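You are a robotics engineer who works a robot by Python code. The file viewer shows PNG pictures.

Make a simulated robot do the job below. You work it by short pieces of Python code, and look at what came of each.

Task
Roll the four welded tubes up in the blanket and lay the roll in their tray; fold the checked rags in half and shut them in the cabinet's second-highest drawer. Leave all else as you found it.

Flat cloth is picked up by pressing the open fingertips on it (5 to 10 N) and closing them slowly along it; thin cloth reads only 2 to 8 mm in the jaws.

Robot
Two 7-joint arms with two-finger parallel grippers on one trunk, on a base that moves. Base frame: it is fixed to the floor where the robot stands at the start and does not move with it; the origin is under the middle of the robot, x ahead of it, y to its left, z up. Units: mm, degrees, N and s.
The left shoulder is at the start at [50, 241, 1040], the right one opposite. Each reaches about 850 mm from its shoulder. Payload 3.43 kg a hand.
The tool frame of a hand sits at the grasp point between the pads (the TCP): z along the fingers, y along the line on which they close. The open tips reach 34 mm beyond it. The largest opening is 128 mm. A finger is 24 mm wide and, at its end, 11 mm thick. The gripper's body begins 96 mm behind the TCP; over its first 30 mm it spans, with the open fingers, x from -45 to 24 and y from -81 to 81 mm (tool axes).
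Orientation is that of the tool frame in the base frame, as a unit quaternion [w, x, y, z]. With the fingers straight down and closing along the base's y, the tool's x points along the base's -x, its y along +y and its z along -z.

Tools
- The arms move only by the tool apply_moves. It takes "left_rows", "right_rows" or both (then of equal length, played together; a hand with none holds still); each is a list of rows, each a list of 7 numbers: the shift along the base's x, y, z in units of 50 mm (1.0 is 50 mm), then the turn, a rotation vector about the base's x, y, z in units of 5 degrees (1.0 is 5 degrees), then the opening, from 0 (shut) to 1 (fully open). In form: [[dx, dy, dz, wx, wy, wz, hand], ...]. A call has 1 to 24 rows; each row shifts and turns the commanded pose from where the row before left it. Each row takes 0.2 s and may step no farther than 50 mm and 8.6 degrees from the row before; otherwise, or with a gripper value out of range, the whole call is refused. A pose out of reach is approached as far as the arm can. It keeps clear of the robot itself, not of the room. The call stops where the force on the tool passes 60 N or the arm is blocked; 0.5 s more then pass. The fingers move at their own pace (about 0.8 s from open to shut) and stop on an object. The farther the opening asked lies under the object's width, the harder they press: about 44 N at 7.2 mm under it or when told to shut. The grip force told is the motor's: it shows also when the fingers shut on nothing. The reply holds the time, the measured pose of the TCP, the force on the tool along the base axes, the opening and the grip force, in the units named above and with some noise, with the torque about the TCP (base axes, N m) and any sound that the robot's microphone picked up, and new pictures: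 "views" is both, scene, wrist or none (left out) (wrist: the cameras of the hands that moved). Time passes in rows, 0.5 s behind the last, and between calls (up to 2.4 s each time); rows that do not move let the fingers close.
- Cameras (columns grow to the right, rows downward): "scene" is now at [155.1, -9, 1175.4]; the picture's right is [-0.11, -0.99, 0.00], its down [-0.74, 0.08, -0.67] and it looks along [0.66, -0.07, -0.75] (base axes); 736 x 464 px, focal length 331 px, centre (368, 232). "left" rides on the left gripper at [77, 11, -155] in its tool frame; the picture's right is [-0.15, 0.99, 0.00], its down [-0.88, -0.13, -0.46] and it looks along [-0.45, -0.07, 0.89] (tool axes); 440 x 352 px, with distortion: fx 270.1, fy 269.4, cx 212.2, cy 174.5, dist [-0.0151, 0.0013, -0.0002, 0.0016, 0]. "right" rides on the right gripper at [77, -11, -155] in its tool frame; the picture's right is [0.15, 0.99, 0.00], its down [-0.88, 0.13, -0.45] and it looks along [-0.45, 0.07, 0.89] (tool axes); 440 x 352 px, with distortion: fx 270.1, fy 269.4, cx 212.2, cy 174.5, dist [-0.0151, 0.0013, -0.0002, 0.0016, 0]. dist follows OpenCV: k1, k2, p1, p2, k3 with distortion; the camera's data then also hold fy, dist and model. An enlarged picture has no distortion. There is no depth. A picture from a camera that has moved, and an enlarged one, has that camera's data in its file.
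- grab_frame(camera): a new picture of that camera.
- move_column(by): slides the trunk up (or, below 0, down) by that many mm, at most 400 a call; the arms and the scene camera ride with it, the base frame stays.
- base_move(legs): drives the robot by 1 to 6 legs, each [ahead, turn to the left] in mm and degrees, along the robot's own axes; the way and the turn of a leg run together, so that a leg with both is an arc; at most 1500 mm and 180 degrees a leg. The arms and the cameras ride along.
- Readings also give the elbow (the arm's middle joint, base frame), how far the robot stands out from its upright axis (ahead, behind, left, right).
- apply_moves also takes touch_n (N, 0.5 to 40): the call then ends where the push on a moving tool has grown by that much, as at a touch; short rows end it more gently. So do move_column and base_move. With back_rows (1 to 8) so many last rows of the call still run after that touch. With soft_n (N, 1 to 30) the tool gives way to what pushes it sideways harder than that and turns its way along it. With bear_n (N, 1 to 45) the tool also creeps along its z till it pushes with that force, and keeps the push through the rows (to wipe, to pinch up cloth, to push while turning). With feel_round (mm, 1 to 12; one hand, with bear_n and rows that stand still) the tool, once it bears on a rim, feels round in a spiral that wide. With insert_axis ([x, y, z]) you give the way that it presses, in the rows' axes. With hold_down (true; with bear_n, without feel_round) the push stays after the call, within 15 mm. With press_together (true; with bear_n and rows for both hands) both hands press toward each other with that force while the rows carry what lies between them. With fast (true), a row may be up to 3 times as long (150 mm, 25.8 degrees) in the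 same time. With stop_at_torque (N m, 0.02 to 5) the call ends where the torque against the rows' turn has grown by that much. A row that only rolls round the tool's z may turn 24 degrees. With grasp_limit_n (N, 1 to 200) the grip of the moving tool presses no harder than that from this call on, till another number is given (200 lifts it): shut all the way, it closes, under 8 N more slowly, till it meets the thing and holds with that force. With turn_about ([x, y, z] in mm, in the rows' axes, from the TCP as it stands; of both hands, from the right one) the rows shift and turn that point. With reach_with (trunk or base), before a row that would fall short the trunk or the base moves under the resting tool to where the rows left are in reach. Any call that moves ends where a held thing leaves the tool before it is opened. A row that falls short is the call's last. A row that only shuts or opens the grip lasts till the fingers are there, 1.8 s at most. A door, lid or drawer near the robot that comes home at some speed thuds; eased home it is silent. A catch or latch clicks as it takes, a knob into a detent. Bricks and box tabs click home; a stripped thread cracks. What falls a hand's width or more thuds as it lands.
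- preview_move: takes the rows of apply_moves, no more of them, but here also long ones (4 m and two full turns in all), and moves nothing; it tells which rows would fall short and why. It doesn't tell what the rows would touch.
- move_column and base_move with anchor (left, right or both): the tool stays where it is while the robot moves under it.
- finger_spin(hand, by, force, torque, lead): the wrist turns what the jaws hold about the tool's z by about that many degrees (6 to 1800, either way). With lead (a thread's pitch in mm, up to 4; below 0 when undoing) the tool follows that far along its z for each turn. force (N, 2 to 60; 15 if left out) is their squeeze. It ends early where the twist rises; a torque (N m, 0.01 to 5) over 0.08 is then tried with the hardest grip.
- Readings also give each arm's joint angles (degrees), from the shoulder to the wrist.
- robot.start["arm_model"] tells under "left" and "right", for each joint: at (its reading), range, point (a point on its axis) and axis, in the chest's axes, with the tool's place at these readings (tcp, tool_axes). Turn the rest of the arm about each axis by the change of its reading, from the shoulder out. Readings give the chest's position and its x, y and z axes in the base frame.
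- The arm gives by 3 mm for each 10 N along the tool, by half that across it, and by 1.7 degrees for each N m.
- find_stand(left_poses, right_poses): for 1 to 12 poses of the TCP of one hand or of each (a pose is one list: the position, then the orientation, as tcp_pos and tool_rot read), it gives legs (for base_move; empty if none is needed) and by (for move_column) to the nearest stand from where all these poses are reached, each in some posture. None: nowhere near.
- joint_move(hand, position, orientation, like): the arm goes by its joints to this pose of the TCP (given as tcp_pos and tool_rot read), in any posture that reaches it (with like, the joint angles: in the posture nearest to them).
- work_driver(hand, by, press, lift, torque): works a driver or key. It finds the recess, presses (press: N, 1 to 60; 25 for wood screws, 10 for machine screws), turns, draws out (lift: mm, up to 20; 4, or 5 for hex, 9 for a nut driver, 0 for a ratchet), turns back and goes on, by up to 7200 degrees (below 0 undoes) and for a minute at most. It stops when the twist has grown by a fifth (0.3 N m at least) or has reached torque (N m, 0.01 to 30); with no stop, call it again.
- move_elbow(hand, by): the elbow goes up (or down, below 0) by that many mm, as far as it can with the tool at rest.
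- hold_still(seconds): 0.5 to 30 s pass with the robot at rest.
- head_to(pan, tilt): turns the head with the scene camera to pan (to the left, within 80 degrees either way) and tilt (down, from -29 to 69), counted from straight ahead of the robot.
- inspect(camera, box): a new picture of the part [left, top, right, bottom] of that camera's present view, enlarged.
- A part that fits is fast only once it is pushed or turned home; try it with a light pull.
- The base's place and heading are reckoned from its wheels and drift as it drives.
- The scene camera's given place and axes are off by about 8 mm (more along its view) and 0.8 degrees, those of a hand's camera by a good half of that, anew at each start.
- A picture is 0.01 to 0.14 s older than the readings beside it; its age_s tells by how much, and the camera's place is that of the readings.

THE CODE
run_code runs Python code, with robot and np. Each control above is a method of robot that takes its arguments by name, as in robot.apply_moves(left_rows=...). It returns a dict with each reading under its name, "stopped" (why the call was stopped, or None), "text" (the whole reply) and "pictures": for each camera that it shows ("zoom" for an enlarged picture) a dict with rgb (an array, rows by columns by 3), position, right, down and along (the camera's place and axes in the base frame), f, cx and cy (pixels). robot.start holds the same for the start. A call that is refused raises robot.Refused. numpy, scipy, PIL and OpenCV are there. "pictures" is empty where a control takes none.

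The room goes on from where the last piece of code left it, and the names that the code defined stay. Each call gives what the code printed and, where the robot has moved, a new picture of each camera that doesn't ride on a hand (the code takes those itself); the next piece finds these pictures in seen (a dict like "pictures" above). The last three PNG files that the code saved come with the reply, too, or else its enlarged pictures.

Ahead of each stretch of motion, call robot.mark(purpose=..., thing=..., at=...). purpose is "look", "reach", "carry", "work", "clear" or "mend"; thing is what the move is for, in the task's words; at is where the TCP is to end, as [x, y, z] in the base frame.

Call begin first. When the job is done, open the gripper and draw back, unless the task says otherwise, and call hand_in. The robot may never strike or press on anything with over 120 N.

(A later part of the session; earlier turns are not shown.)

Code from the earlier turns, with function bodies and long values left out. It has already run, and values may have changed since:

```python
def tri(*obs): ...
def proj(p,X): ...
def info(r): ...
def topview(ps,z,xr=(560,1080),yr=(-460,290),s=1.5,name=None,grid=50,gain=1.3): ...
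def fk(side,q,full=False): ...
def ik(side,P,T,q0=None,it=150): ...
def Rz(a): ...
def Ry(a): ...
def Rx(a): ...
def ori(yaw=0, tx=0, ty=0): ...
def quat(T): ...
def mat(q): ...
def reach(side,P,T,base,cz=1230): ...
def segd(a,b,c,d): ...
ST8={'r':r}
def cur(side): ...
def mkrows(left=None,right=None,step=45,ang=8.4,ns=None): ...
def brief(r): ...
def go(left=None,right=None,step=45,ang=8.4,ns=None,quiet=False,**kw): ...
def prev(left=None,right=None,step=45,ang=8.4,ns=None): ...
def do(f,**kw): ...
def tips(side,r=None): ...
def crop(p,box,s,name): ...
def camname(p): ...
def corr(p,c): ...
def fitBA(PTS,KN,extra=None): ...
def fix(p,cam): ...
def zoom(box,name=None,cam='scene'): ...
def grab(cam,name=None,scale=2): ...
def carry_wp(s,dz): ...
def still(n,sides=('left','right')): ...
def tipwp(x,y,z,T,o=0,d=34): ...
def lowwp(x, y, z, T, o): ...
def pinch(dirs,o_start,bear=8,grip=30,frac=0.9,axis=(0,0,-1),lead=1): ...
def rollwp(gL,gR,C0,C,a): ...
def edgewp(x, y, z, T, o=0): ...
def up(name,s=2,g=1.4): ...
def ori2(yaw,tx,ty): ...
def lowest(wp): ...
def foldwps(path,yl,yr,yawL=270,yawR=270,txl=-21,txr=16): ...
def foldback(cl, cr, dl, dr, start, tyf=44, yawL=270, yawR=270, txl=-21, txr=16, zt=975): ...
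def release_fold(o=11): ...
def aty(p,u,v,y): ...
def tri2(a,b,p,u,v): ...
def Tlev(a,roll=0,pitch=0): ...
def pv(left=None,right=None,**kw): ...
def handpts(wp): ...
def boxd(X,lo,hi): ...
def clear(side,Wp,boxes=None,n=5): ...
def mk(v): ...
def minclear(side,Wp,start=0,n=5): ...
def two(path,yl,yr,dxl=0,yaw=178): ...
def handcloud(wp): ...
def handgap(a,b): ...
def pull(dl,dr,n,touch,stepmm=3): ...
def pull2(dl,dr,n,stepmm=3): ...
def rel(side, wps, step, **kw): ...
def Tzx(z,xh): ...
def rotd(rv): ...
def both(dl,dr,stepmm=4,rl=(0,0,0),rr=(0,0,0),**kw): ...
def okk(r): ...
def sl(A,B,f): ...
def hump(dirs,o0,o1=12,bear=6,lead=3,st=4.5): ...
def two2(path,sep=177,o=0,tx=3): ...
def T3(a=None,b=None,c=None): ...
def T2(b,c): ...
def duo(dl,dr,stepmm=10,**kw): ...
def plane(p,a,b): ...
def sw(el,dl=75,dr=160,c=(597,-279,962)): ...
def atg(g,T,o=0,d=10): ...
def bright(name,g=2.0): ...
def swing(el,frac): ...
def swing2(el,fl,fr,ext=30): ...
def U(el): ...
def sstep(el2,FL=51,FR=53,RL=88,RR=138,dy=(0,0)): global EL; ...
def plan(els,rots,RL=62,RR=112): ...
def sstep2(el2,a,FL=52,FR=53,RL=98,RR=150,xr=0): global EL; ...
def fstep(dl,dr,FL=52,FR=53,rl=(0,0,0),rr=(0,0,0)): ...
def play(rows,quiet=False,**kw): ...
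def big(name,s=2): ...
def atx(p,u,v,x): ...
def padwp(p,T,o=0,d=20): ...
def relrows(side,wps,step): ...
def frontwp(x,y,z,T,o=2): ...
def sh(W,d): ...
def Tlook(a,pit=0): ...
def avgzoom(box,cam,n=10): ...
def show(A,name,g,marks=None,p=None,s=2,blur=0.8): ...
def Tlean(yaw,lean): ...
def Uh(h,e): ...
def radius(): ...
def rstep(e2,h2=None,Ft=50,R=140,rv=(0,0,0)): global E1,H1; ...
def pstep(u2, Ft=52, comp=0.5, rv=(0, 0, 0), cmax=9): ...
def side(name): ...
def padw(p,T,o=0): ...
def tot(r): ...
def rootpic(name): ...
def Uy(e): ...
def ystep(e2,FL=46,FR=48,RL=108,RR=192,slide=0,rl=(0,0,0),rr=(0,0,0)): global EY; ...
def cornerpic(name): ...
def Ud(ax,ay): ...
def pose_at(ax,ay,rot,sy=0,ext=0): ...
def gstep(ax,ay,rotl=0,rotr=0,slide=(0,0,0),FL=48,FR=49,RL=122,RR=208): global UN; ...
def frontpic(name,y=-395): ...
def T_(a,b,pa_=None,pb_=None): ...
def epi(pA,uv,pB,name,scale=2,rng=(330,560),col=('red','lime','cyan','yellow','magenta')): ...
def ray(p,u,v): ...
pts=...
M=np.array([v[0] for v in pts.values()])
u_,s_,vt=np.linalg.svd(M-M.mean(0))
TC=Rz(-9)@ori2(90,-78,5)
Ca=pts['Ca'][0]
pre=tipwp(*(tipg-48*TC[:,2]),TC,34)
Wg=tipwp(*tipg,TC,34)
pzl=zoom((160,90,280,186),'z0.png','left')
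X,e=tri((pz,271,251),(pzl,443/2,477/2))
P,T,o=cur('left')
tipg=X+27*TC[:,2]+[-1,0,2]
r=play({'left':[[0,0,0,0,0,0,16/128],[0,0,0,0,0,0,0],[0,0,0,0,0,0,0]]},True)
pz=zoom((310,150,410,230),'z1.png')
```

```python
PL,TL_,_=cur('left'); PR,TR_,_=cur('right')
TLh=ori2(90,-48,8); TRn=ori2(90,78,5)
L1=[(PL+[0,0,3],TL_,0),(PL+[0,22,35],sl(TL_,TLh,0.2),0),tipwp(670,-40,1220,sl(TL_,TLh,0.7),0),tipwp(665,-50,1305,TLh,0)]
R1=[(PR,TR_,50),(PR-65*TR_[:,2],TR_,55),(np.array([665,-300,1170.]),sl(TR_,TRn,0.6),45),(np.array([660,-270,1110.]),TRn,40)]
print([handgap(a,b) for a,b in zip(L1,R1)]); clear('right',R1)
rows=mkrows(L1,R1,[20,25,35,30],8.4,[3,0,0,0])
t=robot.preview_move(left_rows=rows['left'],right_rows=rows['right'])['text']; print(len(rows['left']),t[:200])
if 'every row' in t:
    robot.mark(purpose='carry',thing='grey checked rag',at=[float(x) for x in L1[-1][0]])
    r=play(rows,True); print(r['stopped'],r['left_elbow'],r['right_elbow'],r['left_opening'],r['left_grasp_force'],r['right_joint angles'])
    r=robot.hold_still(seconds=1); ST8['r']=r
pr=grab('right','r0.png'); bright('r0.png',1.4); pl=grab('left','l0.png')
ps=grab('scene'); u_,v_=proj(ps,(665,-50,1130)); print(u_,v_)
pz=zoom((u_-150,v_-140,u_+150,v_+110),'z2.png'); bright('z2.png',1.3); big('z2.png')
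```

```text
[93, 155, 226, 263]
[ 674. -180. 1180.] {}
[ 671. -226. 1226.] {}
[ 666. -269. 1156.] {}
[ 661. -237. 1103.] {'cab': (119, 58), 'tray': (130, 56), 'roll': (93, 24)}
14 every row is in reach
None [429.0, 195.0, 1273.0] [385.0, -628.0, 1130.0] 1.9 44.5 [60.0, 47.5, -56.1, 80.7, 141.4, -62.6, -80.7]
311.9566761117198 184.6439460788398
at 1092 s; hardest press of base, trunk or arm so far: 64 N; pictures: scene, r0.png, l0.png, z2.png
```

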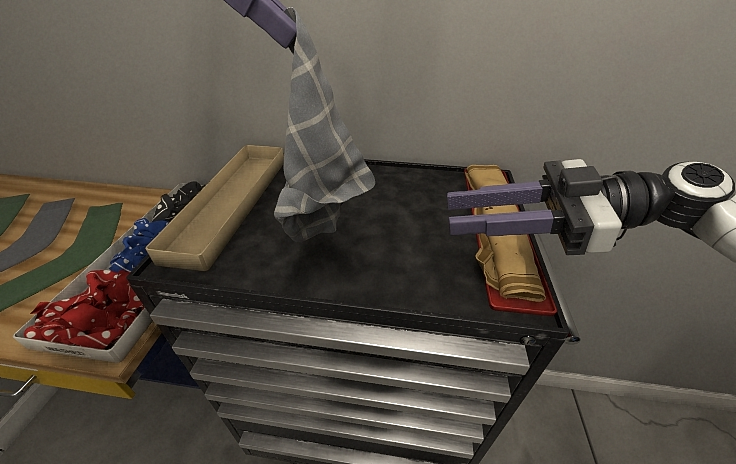

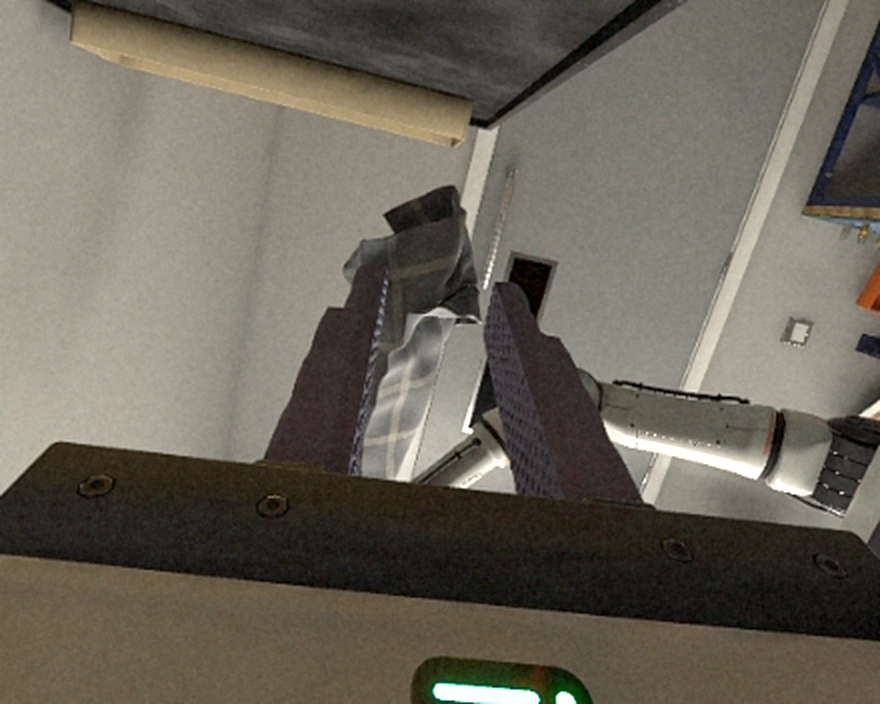

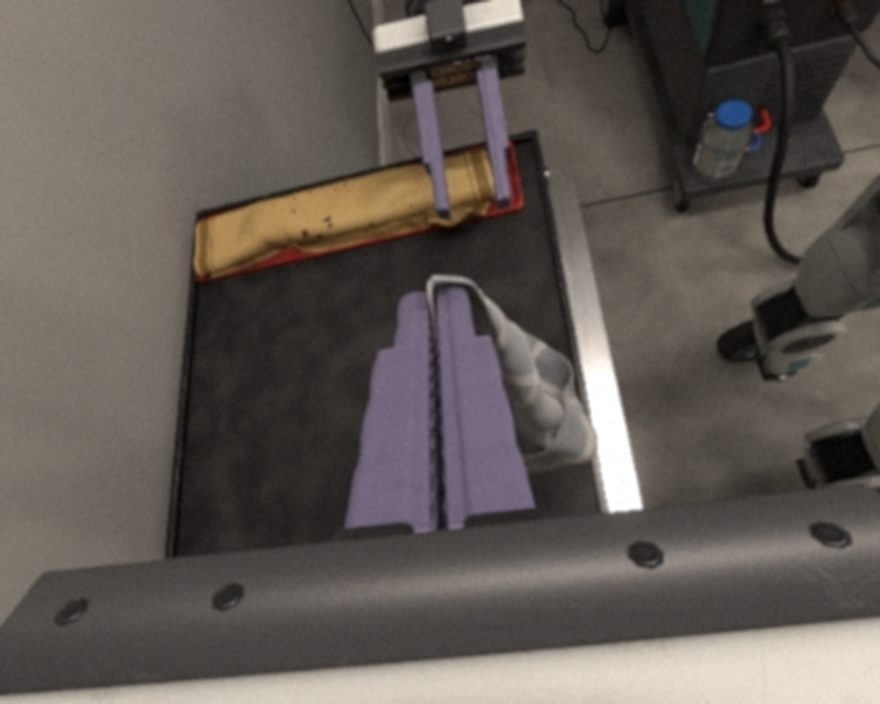

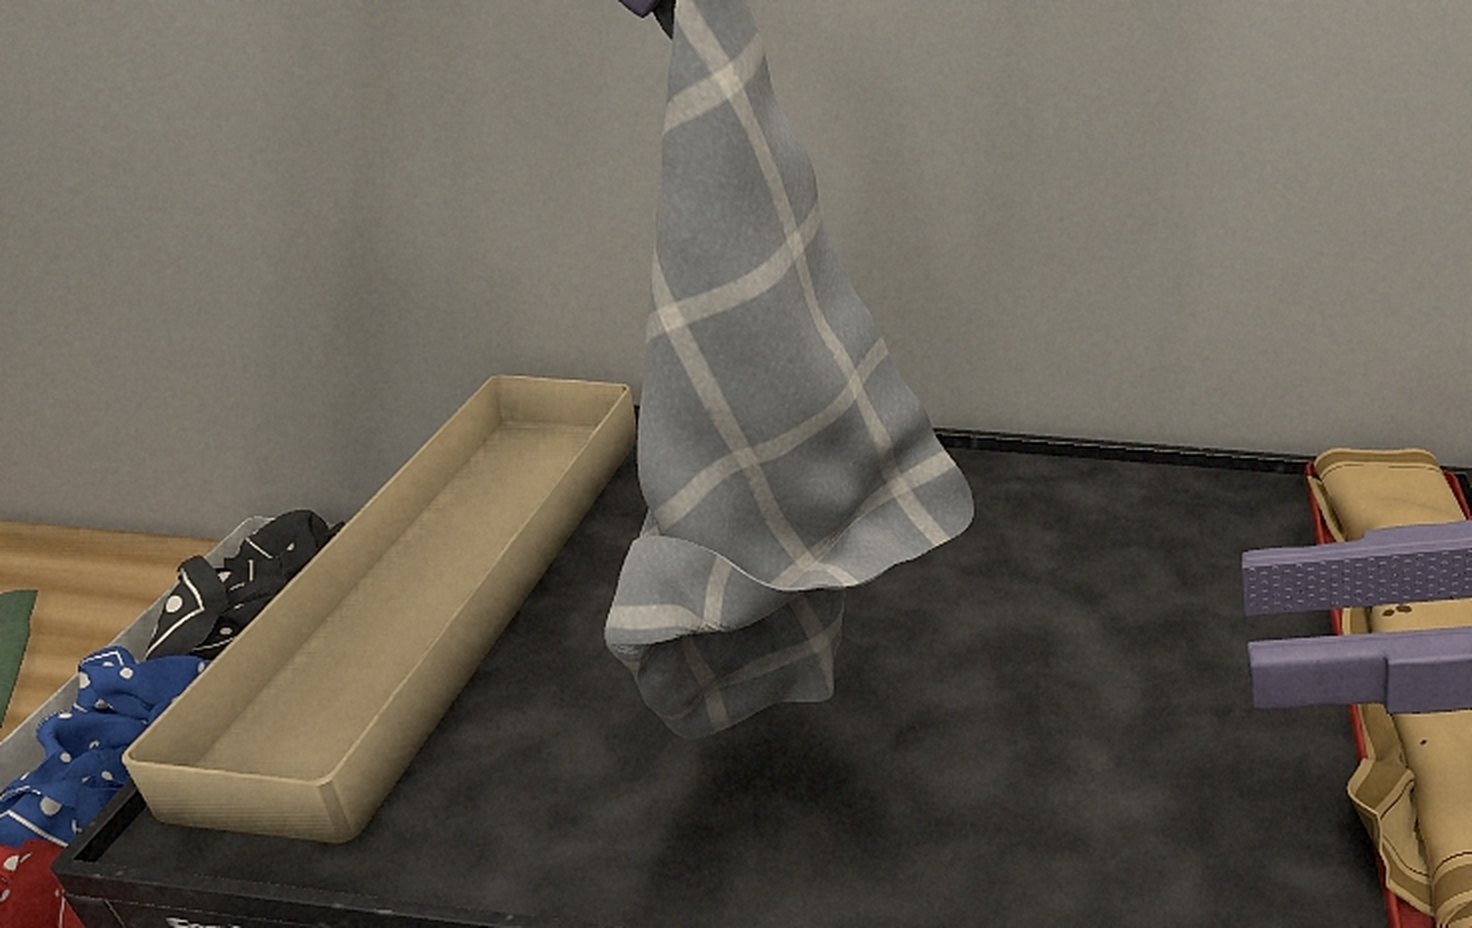

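```python
pz=zoom((335,155,395,205),'z1.png'); bright('z1.png',1.3)
pzr=zoom((165,85,265,185),'z0.png','right'); bright('z0.png',1.6); big('z0.png')
pzr2=zoom((190,135,250,183),'z2.png','right'); bright('z2.png',1.4); big('z2.png')
```

```text
at 1094 s; hardest press of base, trunk or arm so far: 64 N; pictures: z1.png, z0.png, z2.png
```

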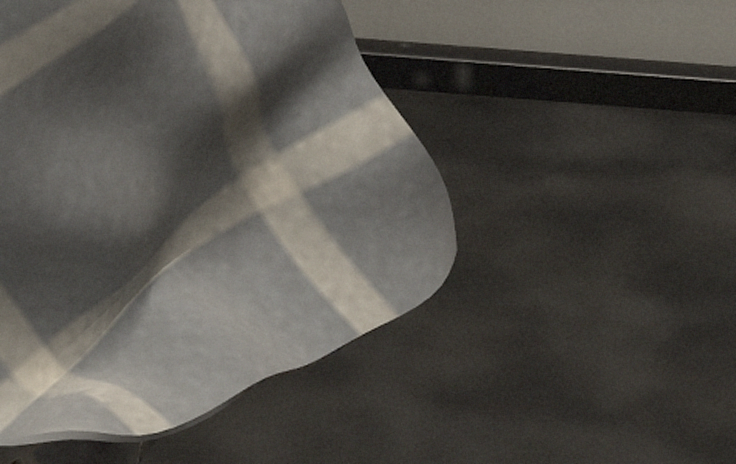

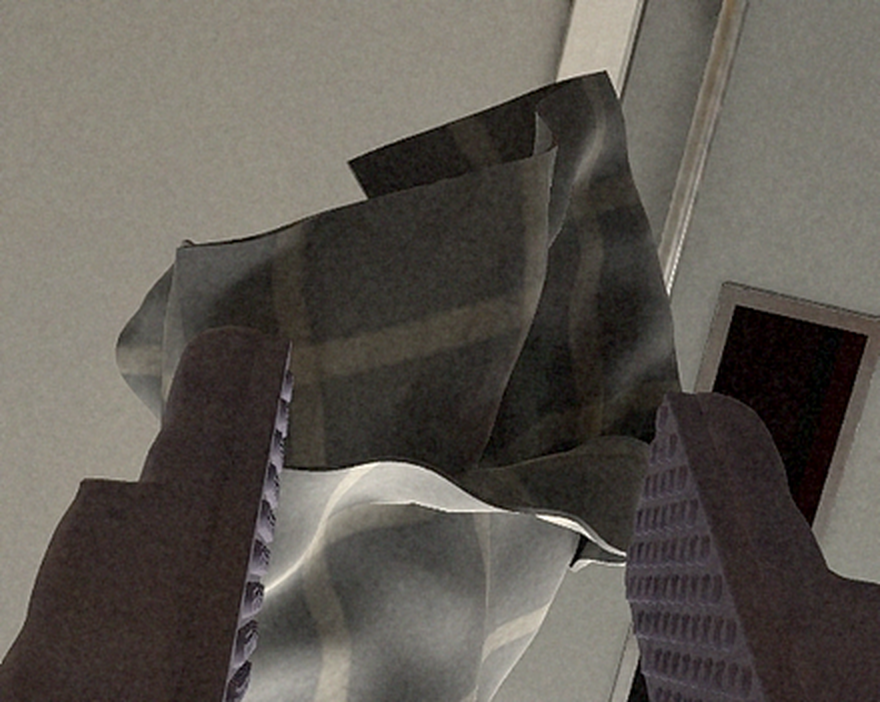

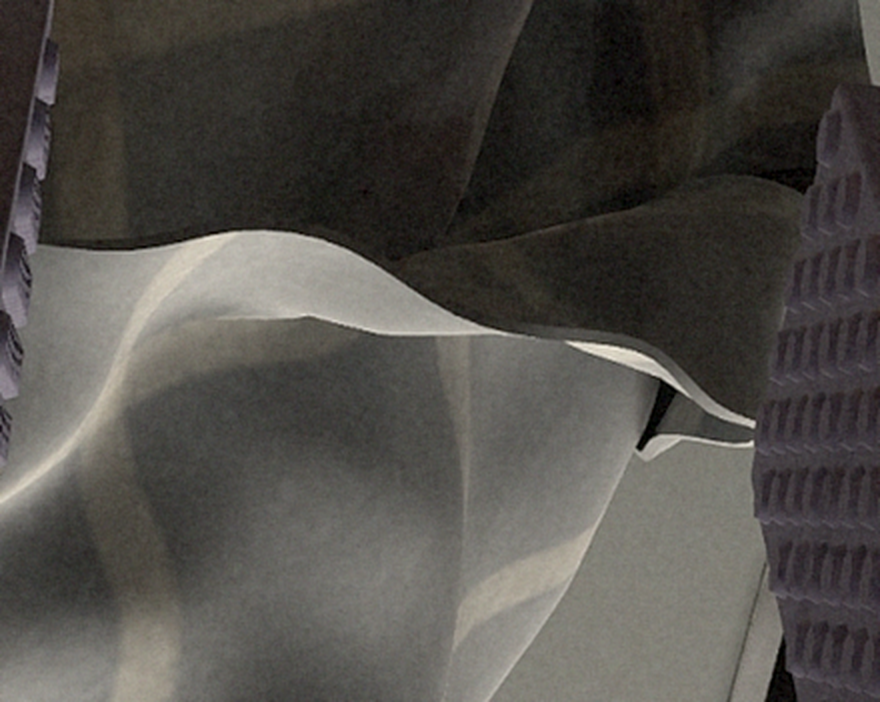

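```python
for nm,a,b in (('hemline',(378,322),(212,236)),('cross',(265,185),(112,400)),('cross2',(45,372),(455,337))):
    X,e=tri((pz,*a),(pzr2,b[0]/2,b[1]/2)); print(nm,X.round(1),e)
pr=grab('right','r0.png'); bright('r0.png',1.4); epi(pz,[(456,250),(378,322),(400,115),(265,185)],pr,'r0.png',rng=(400,560))
```

```text
hemline [ 667.7 -123.4 1126.4] [0.0, 0.0]
cross [ 672.2 -106.6 1145.5] [0.2, 0.2]
cross2 [ 639.9  -81.2 1136. ] [2.9, 2.9]
at 1094 s; hardest press of base, trunk or arm so far: 64 N; pictures: r0.png
```

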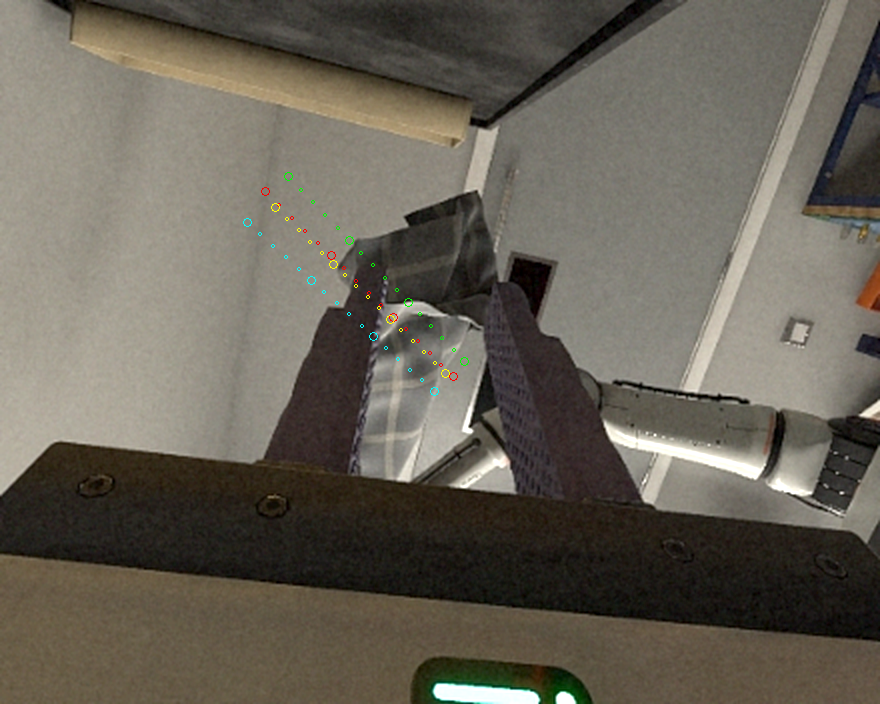

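```python
def Tzy(z,y):
    z=np.array(z,float); z/=np.linalg.norm(z); y=np.array(y,float); y-=z*(y@z); y/=np.linalg.norm(y); return np.c_[np.cross(y,z),y,z]
TC2_=Tzy((-0.25,0.97,0.05),(-0.72,-0.18,0.62)); print(TC2_.round(2))
C2e=np.array([682,-135,1128.])
pre=tipwp(*(C2e-32*TC2_[:,2]),TC2_,44); Wg=tipwp(*(C2e+26*TC2_[:,2]),TC2_,44)
clear('right',[pre,Wg]); t=robot.preview_move(right_rows=mkrows(None,[pre,Wg],45,8.4,None)['right'])['text']; print(t[:150])
if 'every row' in t:
    robot.mark(purpose='reach',thing='grey checked rag, second corner',at=[float(x) for x in Wg[0]])
    r=go(right=[pre],step=25,quiet=True); print(r['stopped'],r['right_joint angles'],r['right_elbow'])
pz=zoom((335,155,415,215),'z1.png'); bright('z1.png',1.3)
pzr=zoom((150,85,290,197),'z0.png','right'); bright('z0.png',1.6); big('z0.png')
```

```text
[[-0.63 -0.74 -0.25]
 [-0.12 -0.22  0.97]
 [-0.77  0.64  0.05]]
[ 690. -166. 1126.] {'cab': (113, 38), 'tray': (114, 35), 'roll': (80, 0)}
[ 676. -110. 1129.] {'cab': (113, 39), 'tray': (119, 36), 'roll': (87, 0)}
every row is in reach
None [66.3, 17.0, -47.4, 36.8, 141.9, -90.5, -49.6] [461.0, -483.0, 1122.0]
at 1096 s; hardest press of base, trunk or arm so far: 64 N; pictures: scene, z1.png, z0.png
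```

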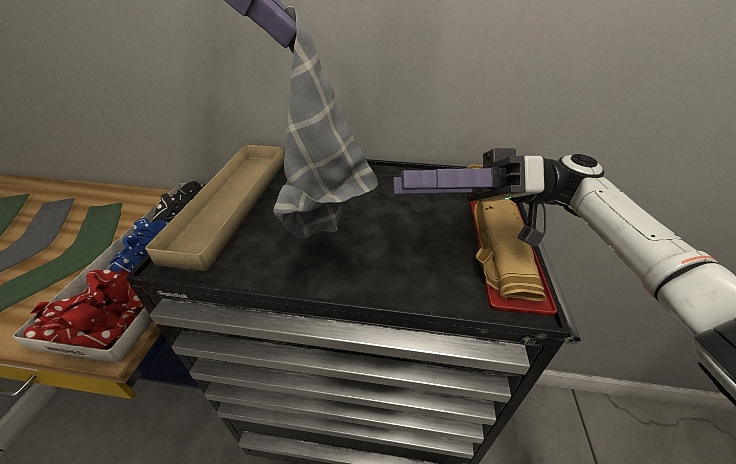

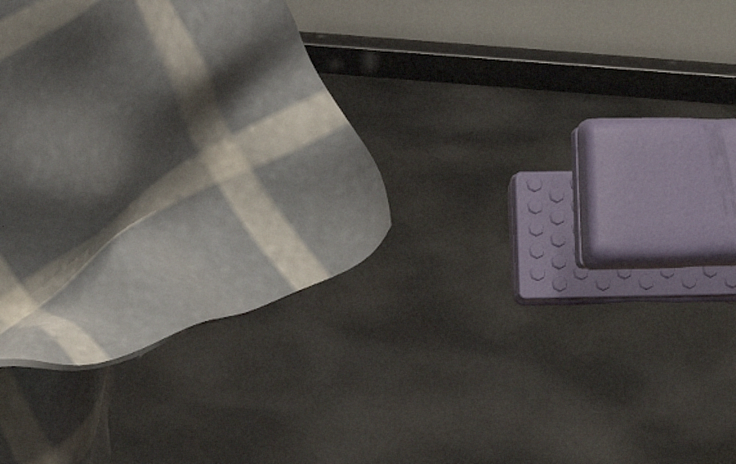

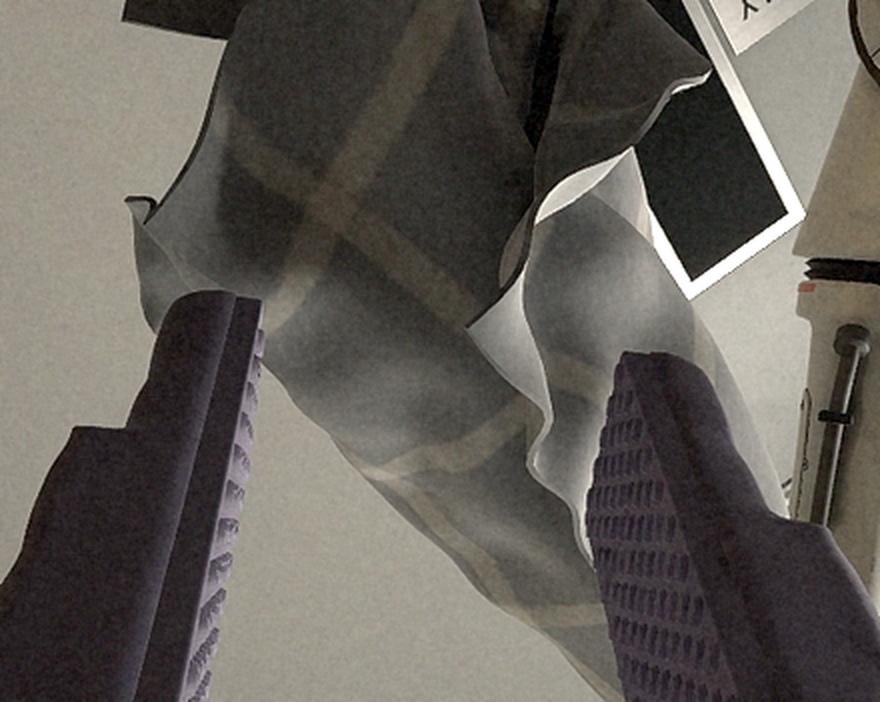

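```python
P,T,o=cur('right')
for nm,a,b in (('corner',(391,225),(467,327)),('hemline',(312,283),(527,255)),('side',(342,110),(545,430))):
    X,e=tri((pz,*a),(pzr,b[0]/2,b[1]/2)); print(nm,X.round(1),e,((X-P)@T).round(1))
print('camera',P+T@[77,-11,-155], r['right_force'])
```

```text
corner [ 679.1 -138.4 1129.4] [0.5, 0.5] [ 1.2  4.3 63. ]
hemline [ 663.9 -126.7 1128.3] [2.4, 2.4] [10.1 12.2 78. ]
side [ 676.4 -129.8 1153.3] [0.7, 0.7] [-16.5  19.5  73.3]
camera [ 696.464 -355.009 1050.05 ] [-2.9, 0.2, 2.0]
at 1096 s; hardest press of base, trunk or arm so far: 64 N; pictures: none, as the robot has not moved
```

```python
P,T,o=cur('right')
r=go(right=[(P+T@[-1,11,22],T,50),(P+T@[-2,13,55],T,46)],step=17,quiet=True); print(r['stopped'])
pzr=zoom((150,85,290,197),'z0.png','right'); bright('z0.png',1.6); big('z0.png')
r=play({'right':[[0,0,0,0,0,0,28/128],[0,0,0,0,0,0,16/128],[0,0,0,0,0,0,0],[0,0,0,0,0,0,0]]},True)
print(r['stopped'],r['right_opening'],r['right_grasp_force'],r['right_force'])
pz=zoom((325,150,405,210),'z1.png'); bright('z1.png',1.3); grab('right','r0.png'); bright('r0.png',1.4)
```

```text
None
None 1.9 43.6 [-1.9, 0.1, 1.2]
at 1100 s; hardest press of base, trunk or arm so far: 64 N; pictures: scene, z0.png, z1.png, r0.png
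```

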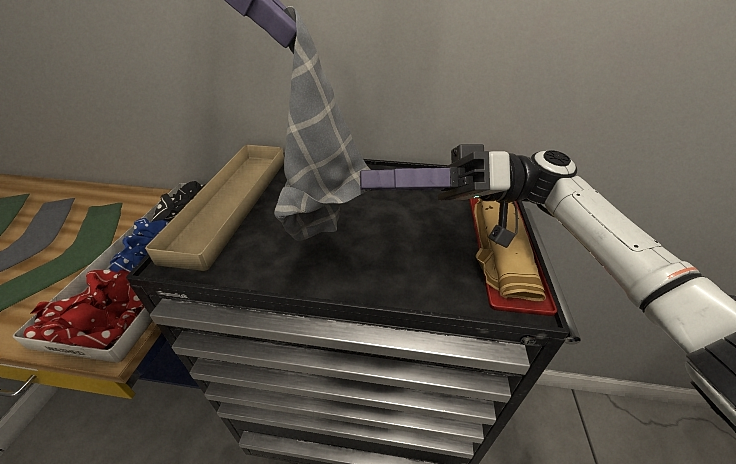

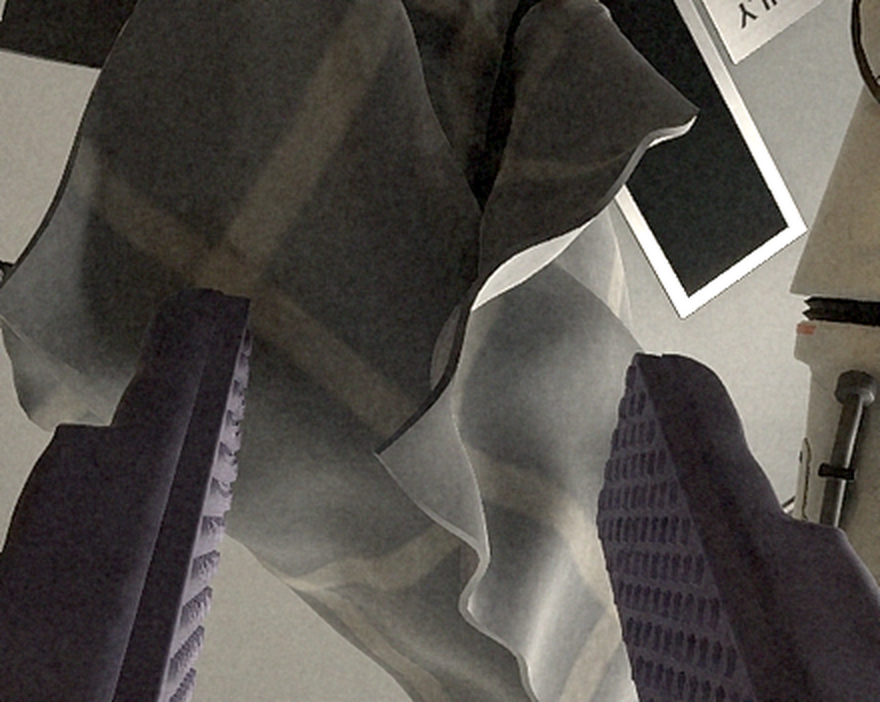

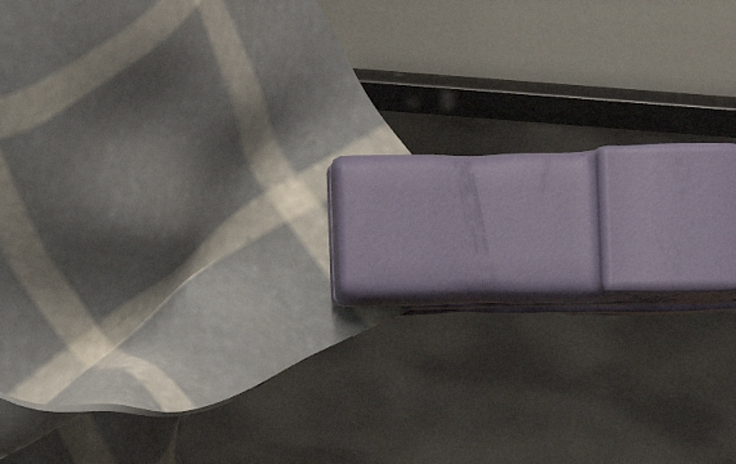

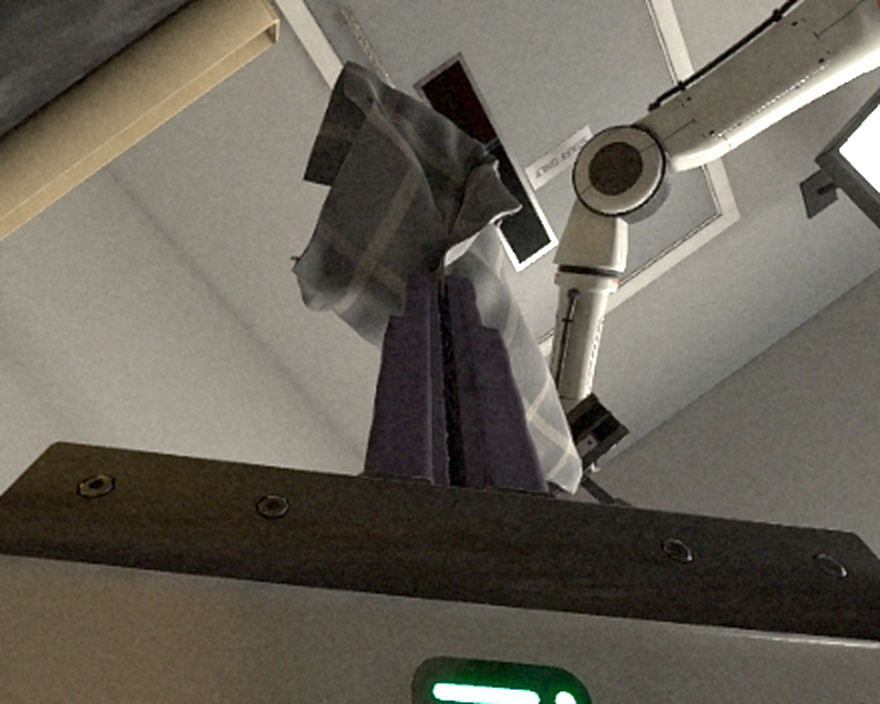

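```python
PL,TL_,_=cur('left'); PR,TR_,_=cur('right')
tl=PL+34*TL_[:,2]; tr=PR+34*TR_[:,2]; print(tl,tr,np.linalg.norm(tl-tr))
TcL=ori2(90,-45,10); TcR=ori2(90,45,10)
L1=[tipwp(665,-30,1295,sl(TL_,TcL,0.5),0),tipwp(662,-5,1262,TcL,0)]
R1=[tipwp(664,-170,1195,sl(TR_,TcR,0.5),0),tipwp(662,-195,1262,TcR,0)]
print([handgap(a,b) for a,b in zip(L1,R1)])
rows=mkrows(L1,R1,22,8.4,None)
t=robot.preview_move(left_rows=rows['left'],right_rows=rows['right'])['text']; print(len(rows['left']),t[:200])
if 'every row' in t:
    robot.mark(purpose='work',thing='grey checked rag, spread by two corners',at=[float(x) for x in R1[-1][0]])
    r=play(rows,True); print(r['stopped'],r['left_force'],r['right_force'],r['left_opening'],r['right_opening'])
pz=zoom((240,30,480,270),'z2.png'); bright('z2.png',1.3); big('z2.png'); grab('left','l0.png'); grab('right','r0.png'); bright('r0.png',1.4)
```

```text
[ 665.352  -49.913 1305.135] [ 668.24  -115.087 1139.186] 178.3123422327979
[155, 173]
9 every row is in reach
None [-0.9, 0.3, 0.6] [-1.3, 0.5, -0.3] 1.9 1.9
at 1105 s; hardest press of base, trunk or arm so far: 64 N; pictures: scene, z2.png, l0.png, r0.png
```

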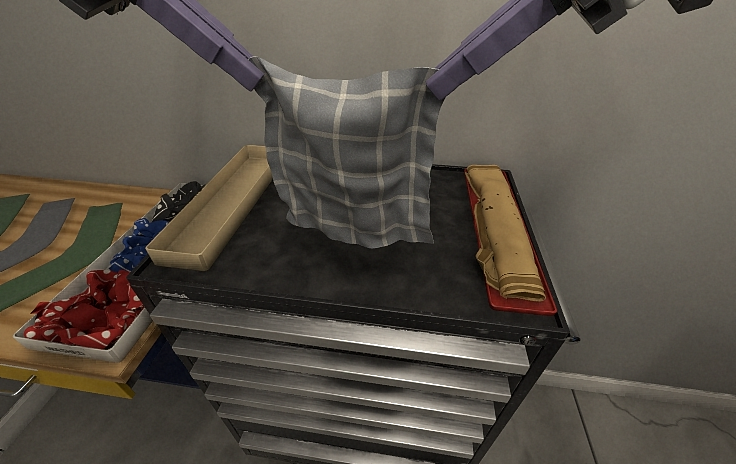

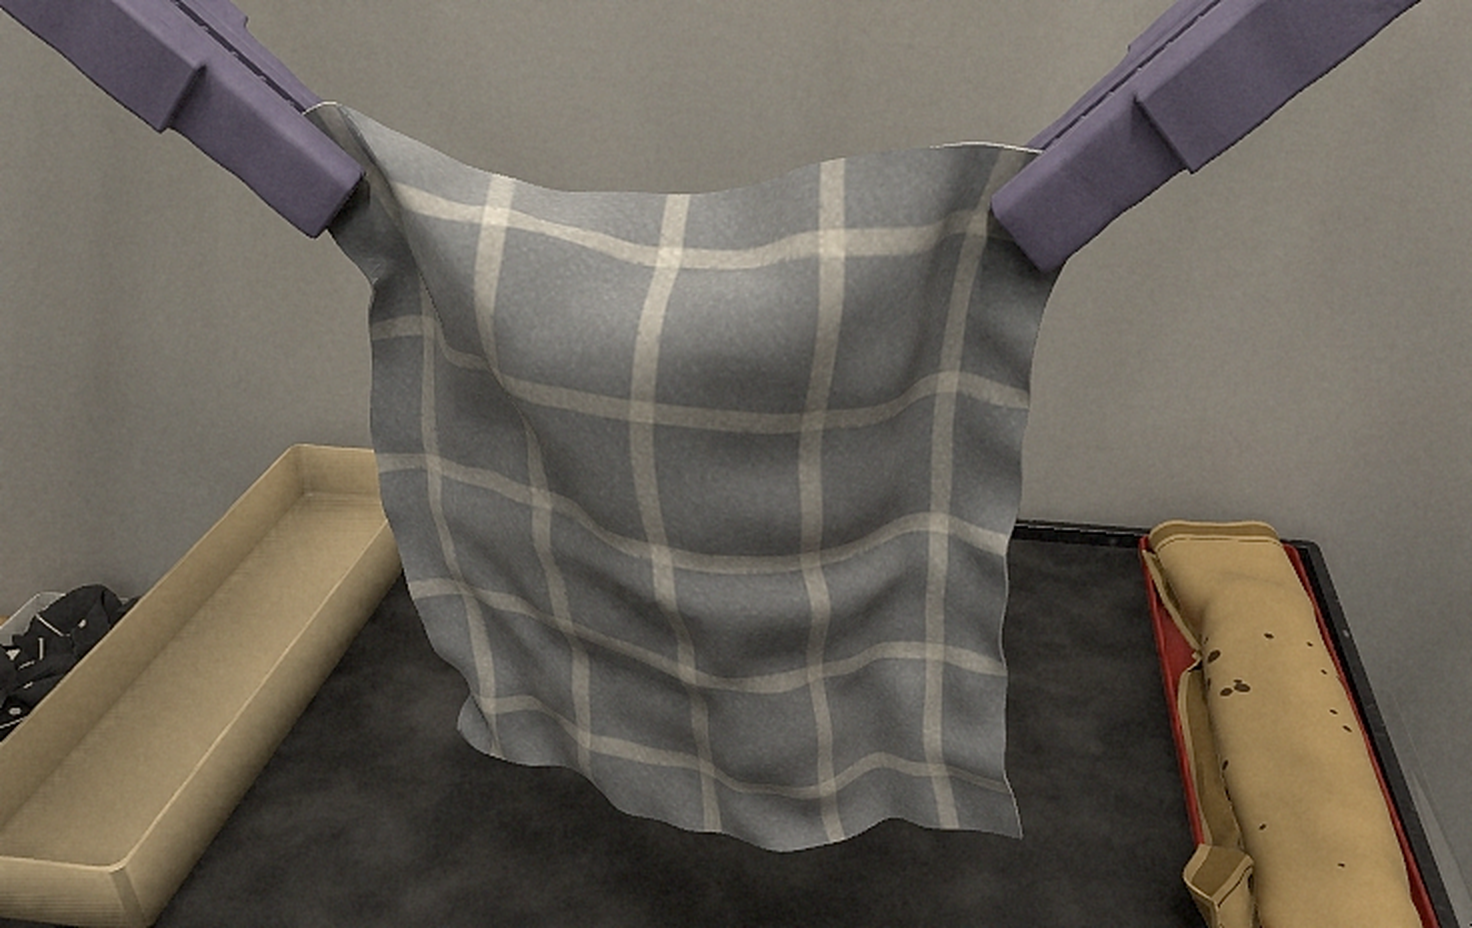

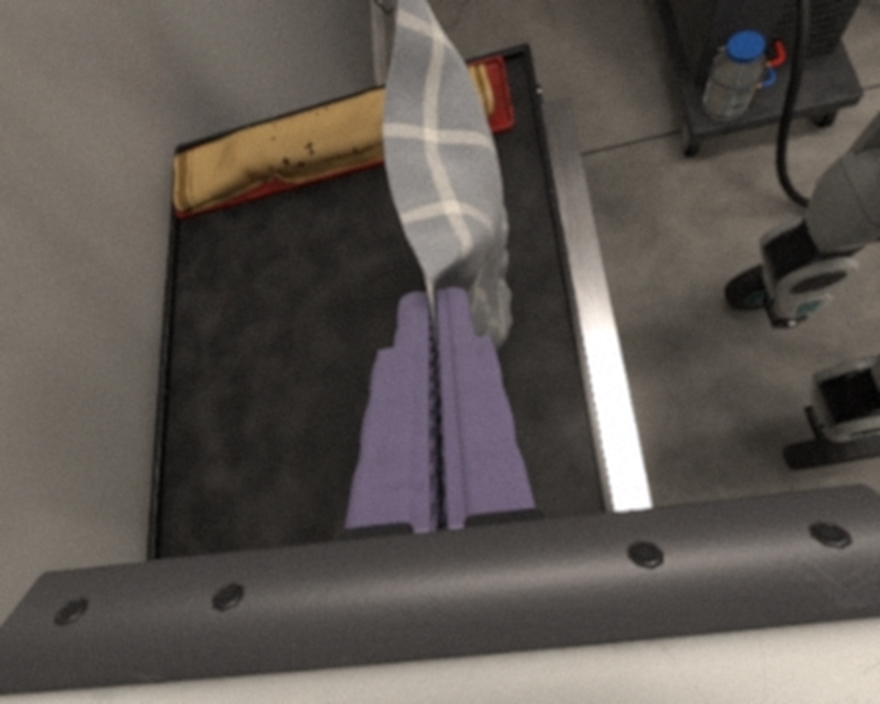

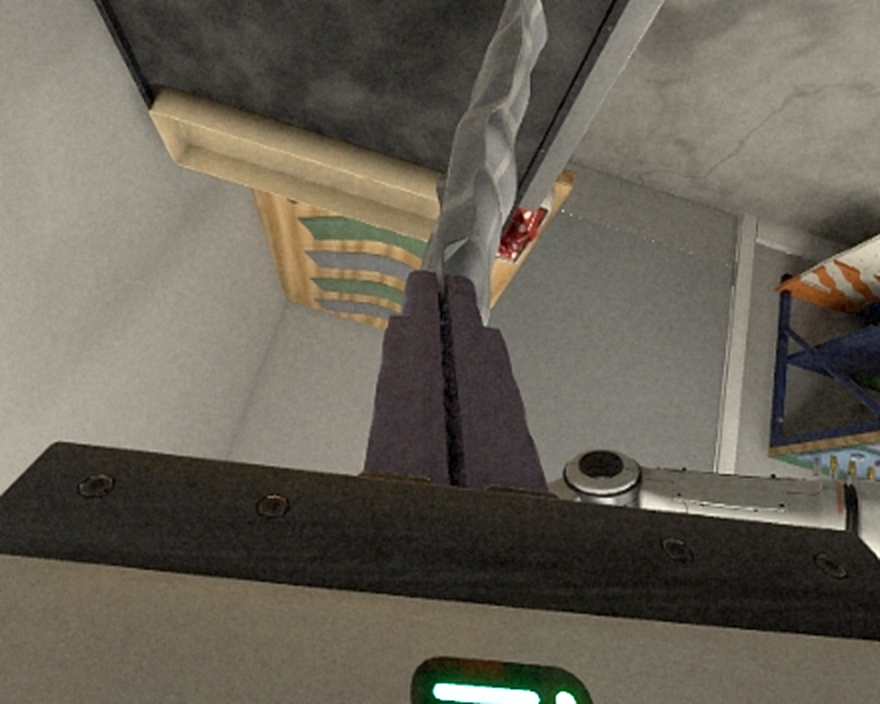

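```python
for nm,uv in dict(br=(1021,838),bm=(780,852),bl=(460,735),l5=(487,710),r5=(935,770),r1=(975,225),rtop=(1040,150),ltop=(308,112)).items():
    print(nm,[atx(pz,uv[0]/2,uv[1]/2,x).round(0) for x in (645,660,680)])
print(cur('left')[0]+34*cur('left')[1][:,2],cur('right')[0]+34*cur('right')[1][:,2])
BKv=160*np.array([np.cos(np.radians(2.9)),np.sin(np.radians(2.9)),0])
def two3(path,sep=202,tx=45,o=0):
    L=[];R=[]
    for q in path:
        x,y,z,ty=q[:4]; t=q[4] if len(q)>4 else tx
        L.append(tipwp(x,y+sep/2,z,ori2(90,-t,ty),o)); R.append(tipwp(x,y-sep/2,z,ori2(90,t,ty),o))
    return L,R
path=[(572,-110,1170,15),(620,-110,1135,22),(685,-110,1075,35),(660,-110,1050,48),(615,-110,1020,62),(580,-110,990,72)]
L,R=two3(path)
print([handgap(a,b) for a,b in zip(L,R)]); clear('left',L); clear('right',R)
rows=mkrows(sh(L,BKv),sh(R,BKv),400,60,None)
print(robot.preview_move(left_rows=rows['left'],right_rows=rows['right'])['text'][:400])
```

```text
br [array([ 645., -223., 1054.]), array([ 660., -225., 1041.]), array([ 680., -228., 1023.])]
bm [array([ 645., -134., 1037.]), array([ 660., -133., 1022.]), array([ 680., -131., 1003.])]
bl [array([ 645.,  -16., 1081.]), array([ 660.,  -10., 1069.]), array([ 680.,   -1., 1052.])]
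l5 [array([ 645.,  -28., 1094.]), array([ 660.,  -22., 1082.]), array([ 680.,  -14., 1066.])]
r5 [array([ 645., -189., 1083.]), array([ 660., -190., 1071.]), array([ 680., -191., 1054.])]
r1 [array([ 645., -182., 1267.]), array([ 660., -183., 1262.]), array([ 680., -183., 1256.])]
rtop [array([ 645., -196., 1285.]), array([ 660., -197., 1281.]), array([ 680., -199., 1277.])]
ltop [array([ 645.,   -7., 1287.]), array([ 660.,    0., 1284.]), array([ 680.,    9., 1279.])]
[ 661.723   -4.864 1261.821] [ 662.347 -194.514 1261.945]
[185, 185, 185, 185, 185, 185]
[ 572.   -9. 1170.] {}
[ 620.   -9. 1135.] {}
[ 685.   -9. 1075.] {}
[ 660.   -9. 1050.] {'bin': (104, 55)}
[ 615.   -9. 1020.] {'cab': (36, 45), 'h': (78, 54), 'bin': (101, 50)}
[580.  -9. 990.] {'cab': (7, 38), 'h': (46, 47)}
[ 572. -211. 1170.] {}
[ 620. -211. 1135.] {}
[ 685. -211. 1075.] {}
[ 660. -211. 1050.] {'roll': (74, 44)}
[ 615. -211. 1020.] {'cab': (36, 42), 'roll': (71, 43)}
[ 580. -211.  990.] {'cab': (7, 40), 'h': (46, 52), 'sideh': (150, 59)}
every row is in reach
at 1106 s; hardest press of base, trunk or arm so far: 64 N; pictures: scene
```

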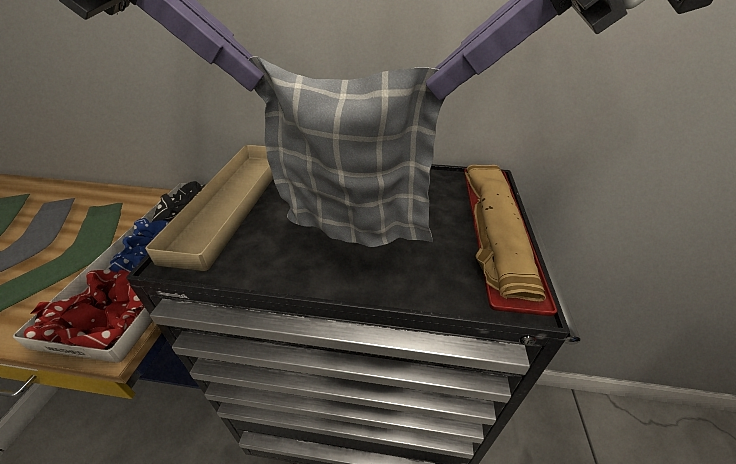

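```python
robot.mark(purpose='carry',thing='grey checked rag',at=[566,-237,1215])
r=robot.base_move(legs=[[-160,0]]); ST8['r']=r; print(r['stopped'],r['robot x, y, heading'])
L,R=two3([(535,-110,1235,12),(566,-110,1192,15)],sep=201)
rows=mkrows(L,R,16,8.4,None)
t=robot.preview_move(left_rows=rows['left'],right_rows=rows['right'])['text']; print(len(rows['left']),t[:200])
if 'every row' in t:
    r=play(rows,True); print(r['stopped'],r['left_force'],r['right_force'],r['left_opening'],r['right_opening'],r['left_elbow'],r['right_elbow'])
ps=grab('scene'); u_,v_=proj(ps,(566,-110,1080)); print(u_,v_)
pz=zoom((u_-130,v_-110,u_+130,v_+110),'z2.png'); bright('z2.png',1.3); big('z2.png'); pl=grab('left','l0.png'); pr=grab('right','r0.png'); bright('r0.png',1.4)
```

```text
None [-40.1, -190.8, 3.2]
7 every row is in reach
None [-2.7, 0.8, 1.2] [-1.2, 2.5, -0.3] 1.9 1.9 [260.0, 216.0, 1222.0] [303.0, -560.0, 1236.0]
358.350783104721 194.7327531796374
at 1113 s; hardest press of base, trunk or arm so far: 64 N; pictures: scene, z2.png, l0.png, r0.png
```

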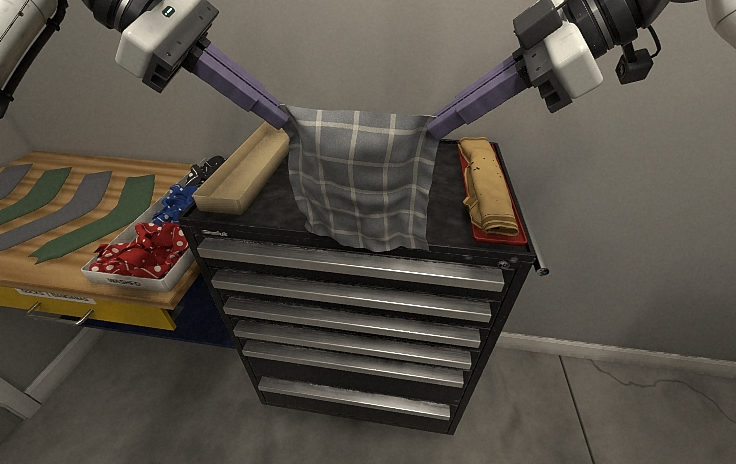

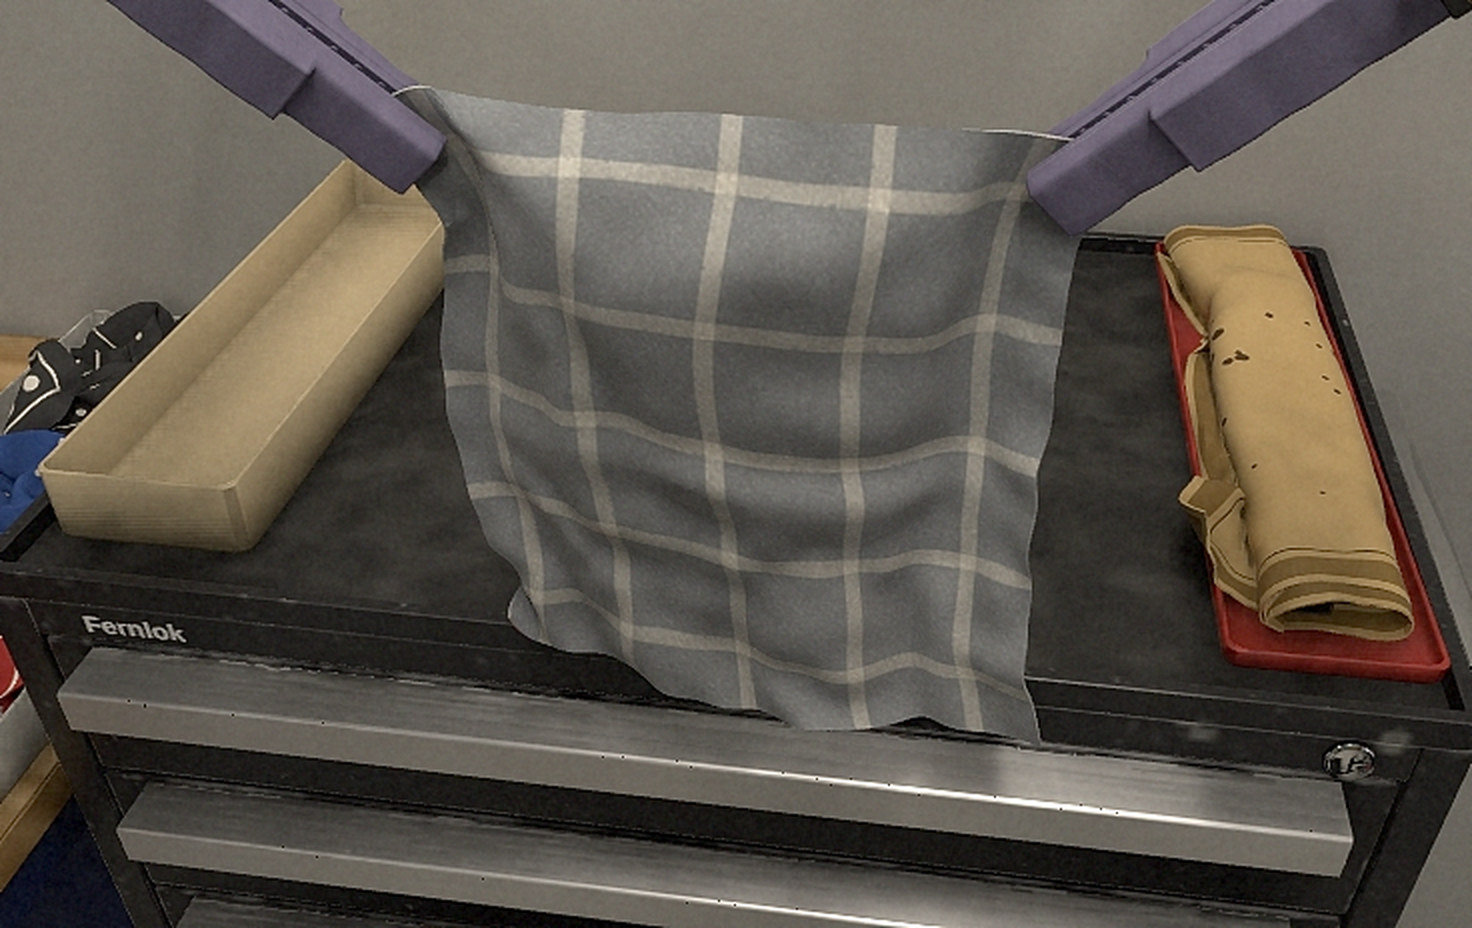

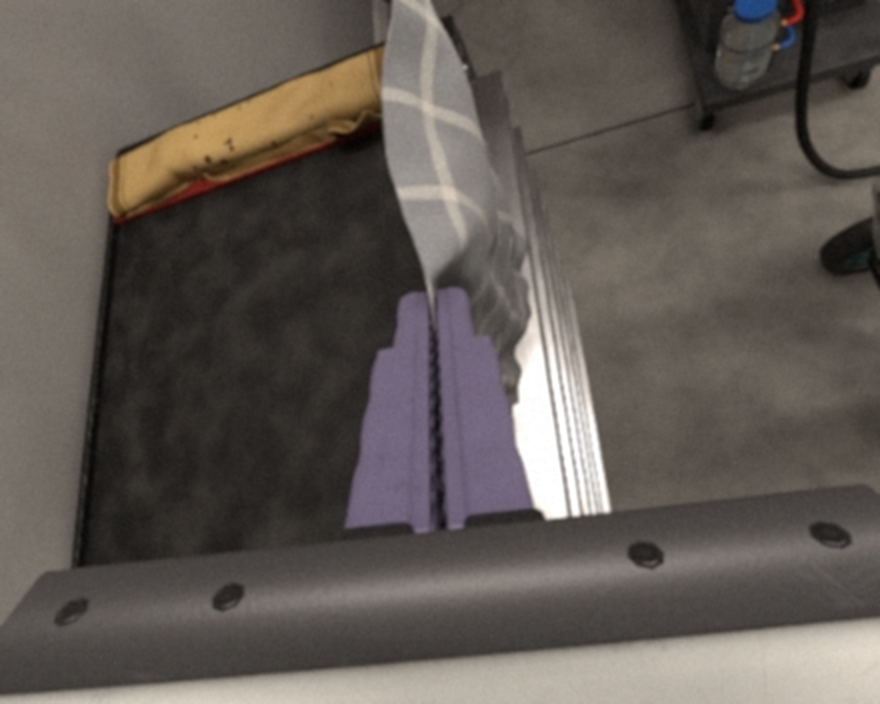

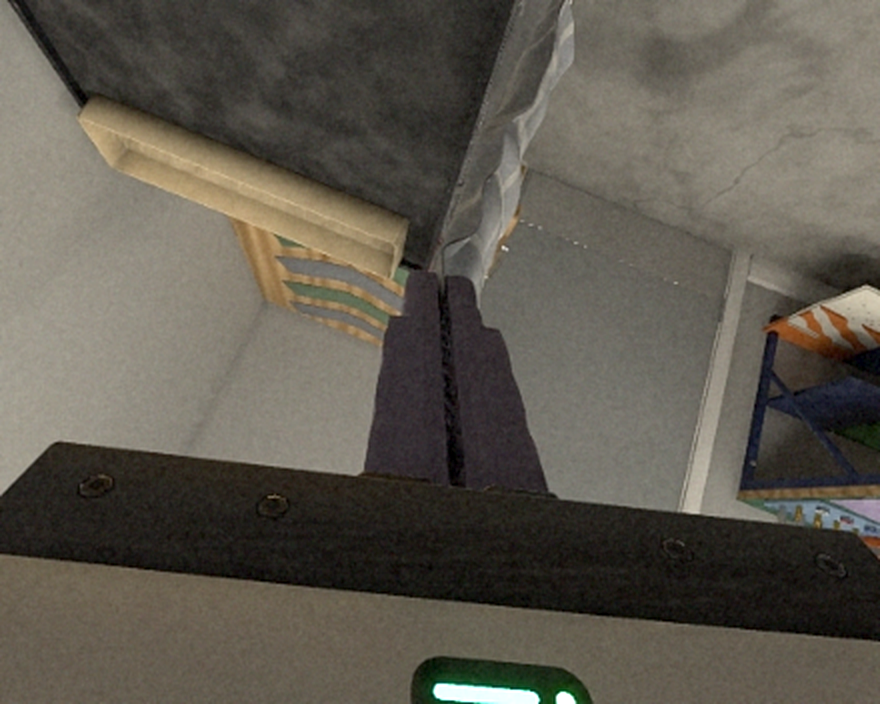

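```python
pz=zoom((295,205,355,255),'z2.png'); bright('z2.png',1.6)
pzl=zoom((215,140,295,215),'z0.png','left'); bright('z0.png',1.6); big('z0.png')
pzr=zoom((200,0,320,110),'z1.png','right'); bright('z1.png',1.8); big('z1.png')
```

```text
at 1115 s; hardest press of base, trunk or arm so far: 64 N; pictures: z2.png, z0.png, z1.png
```

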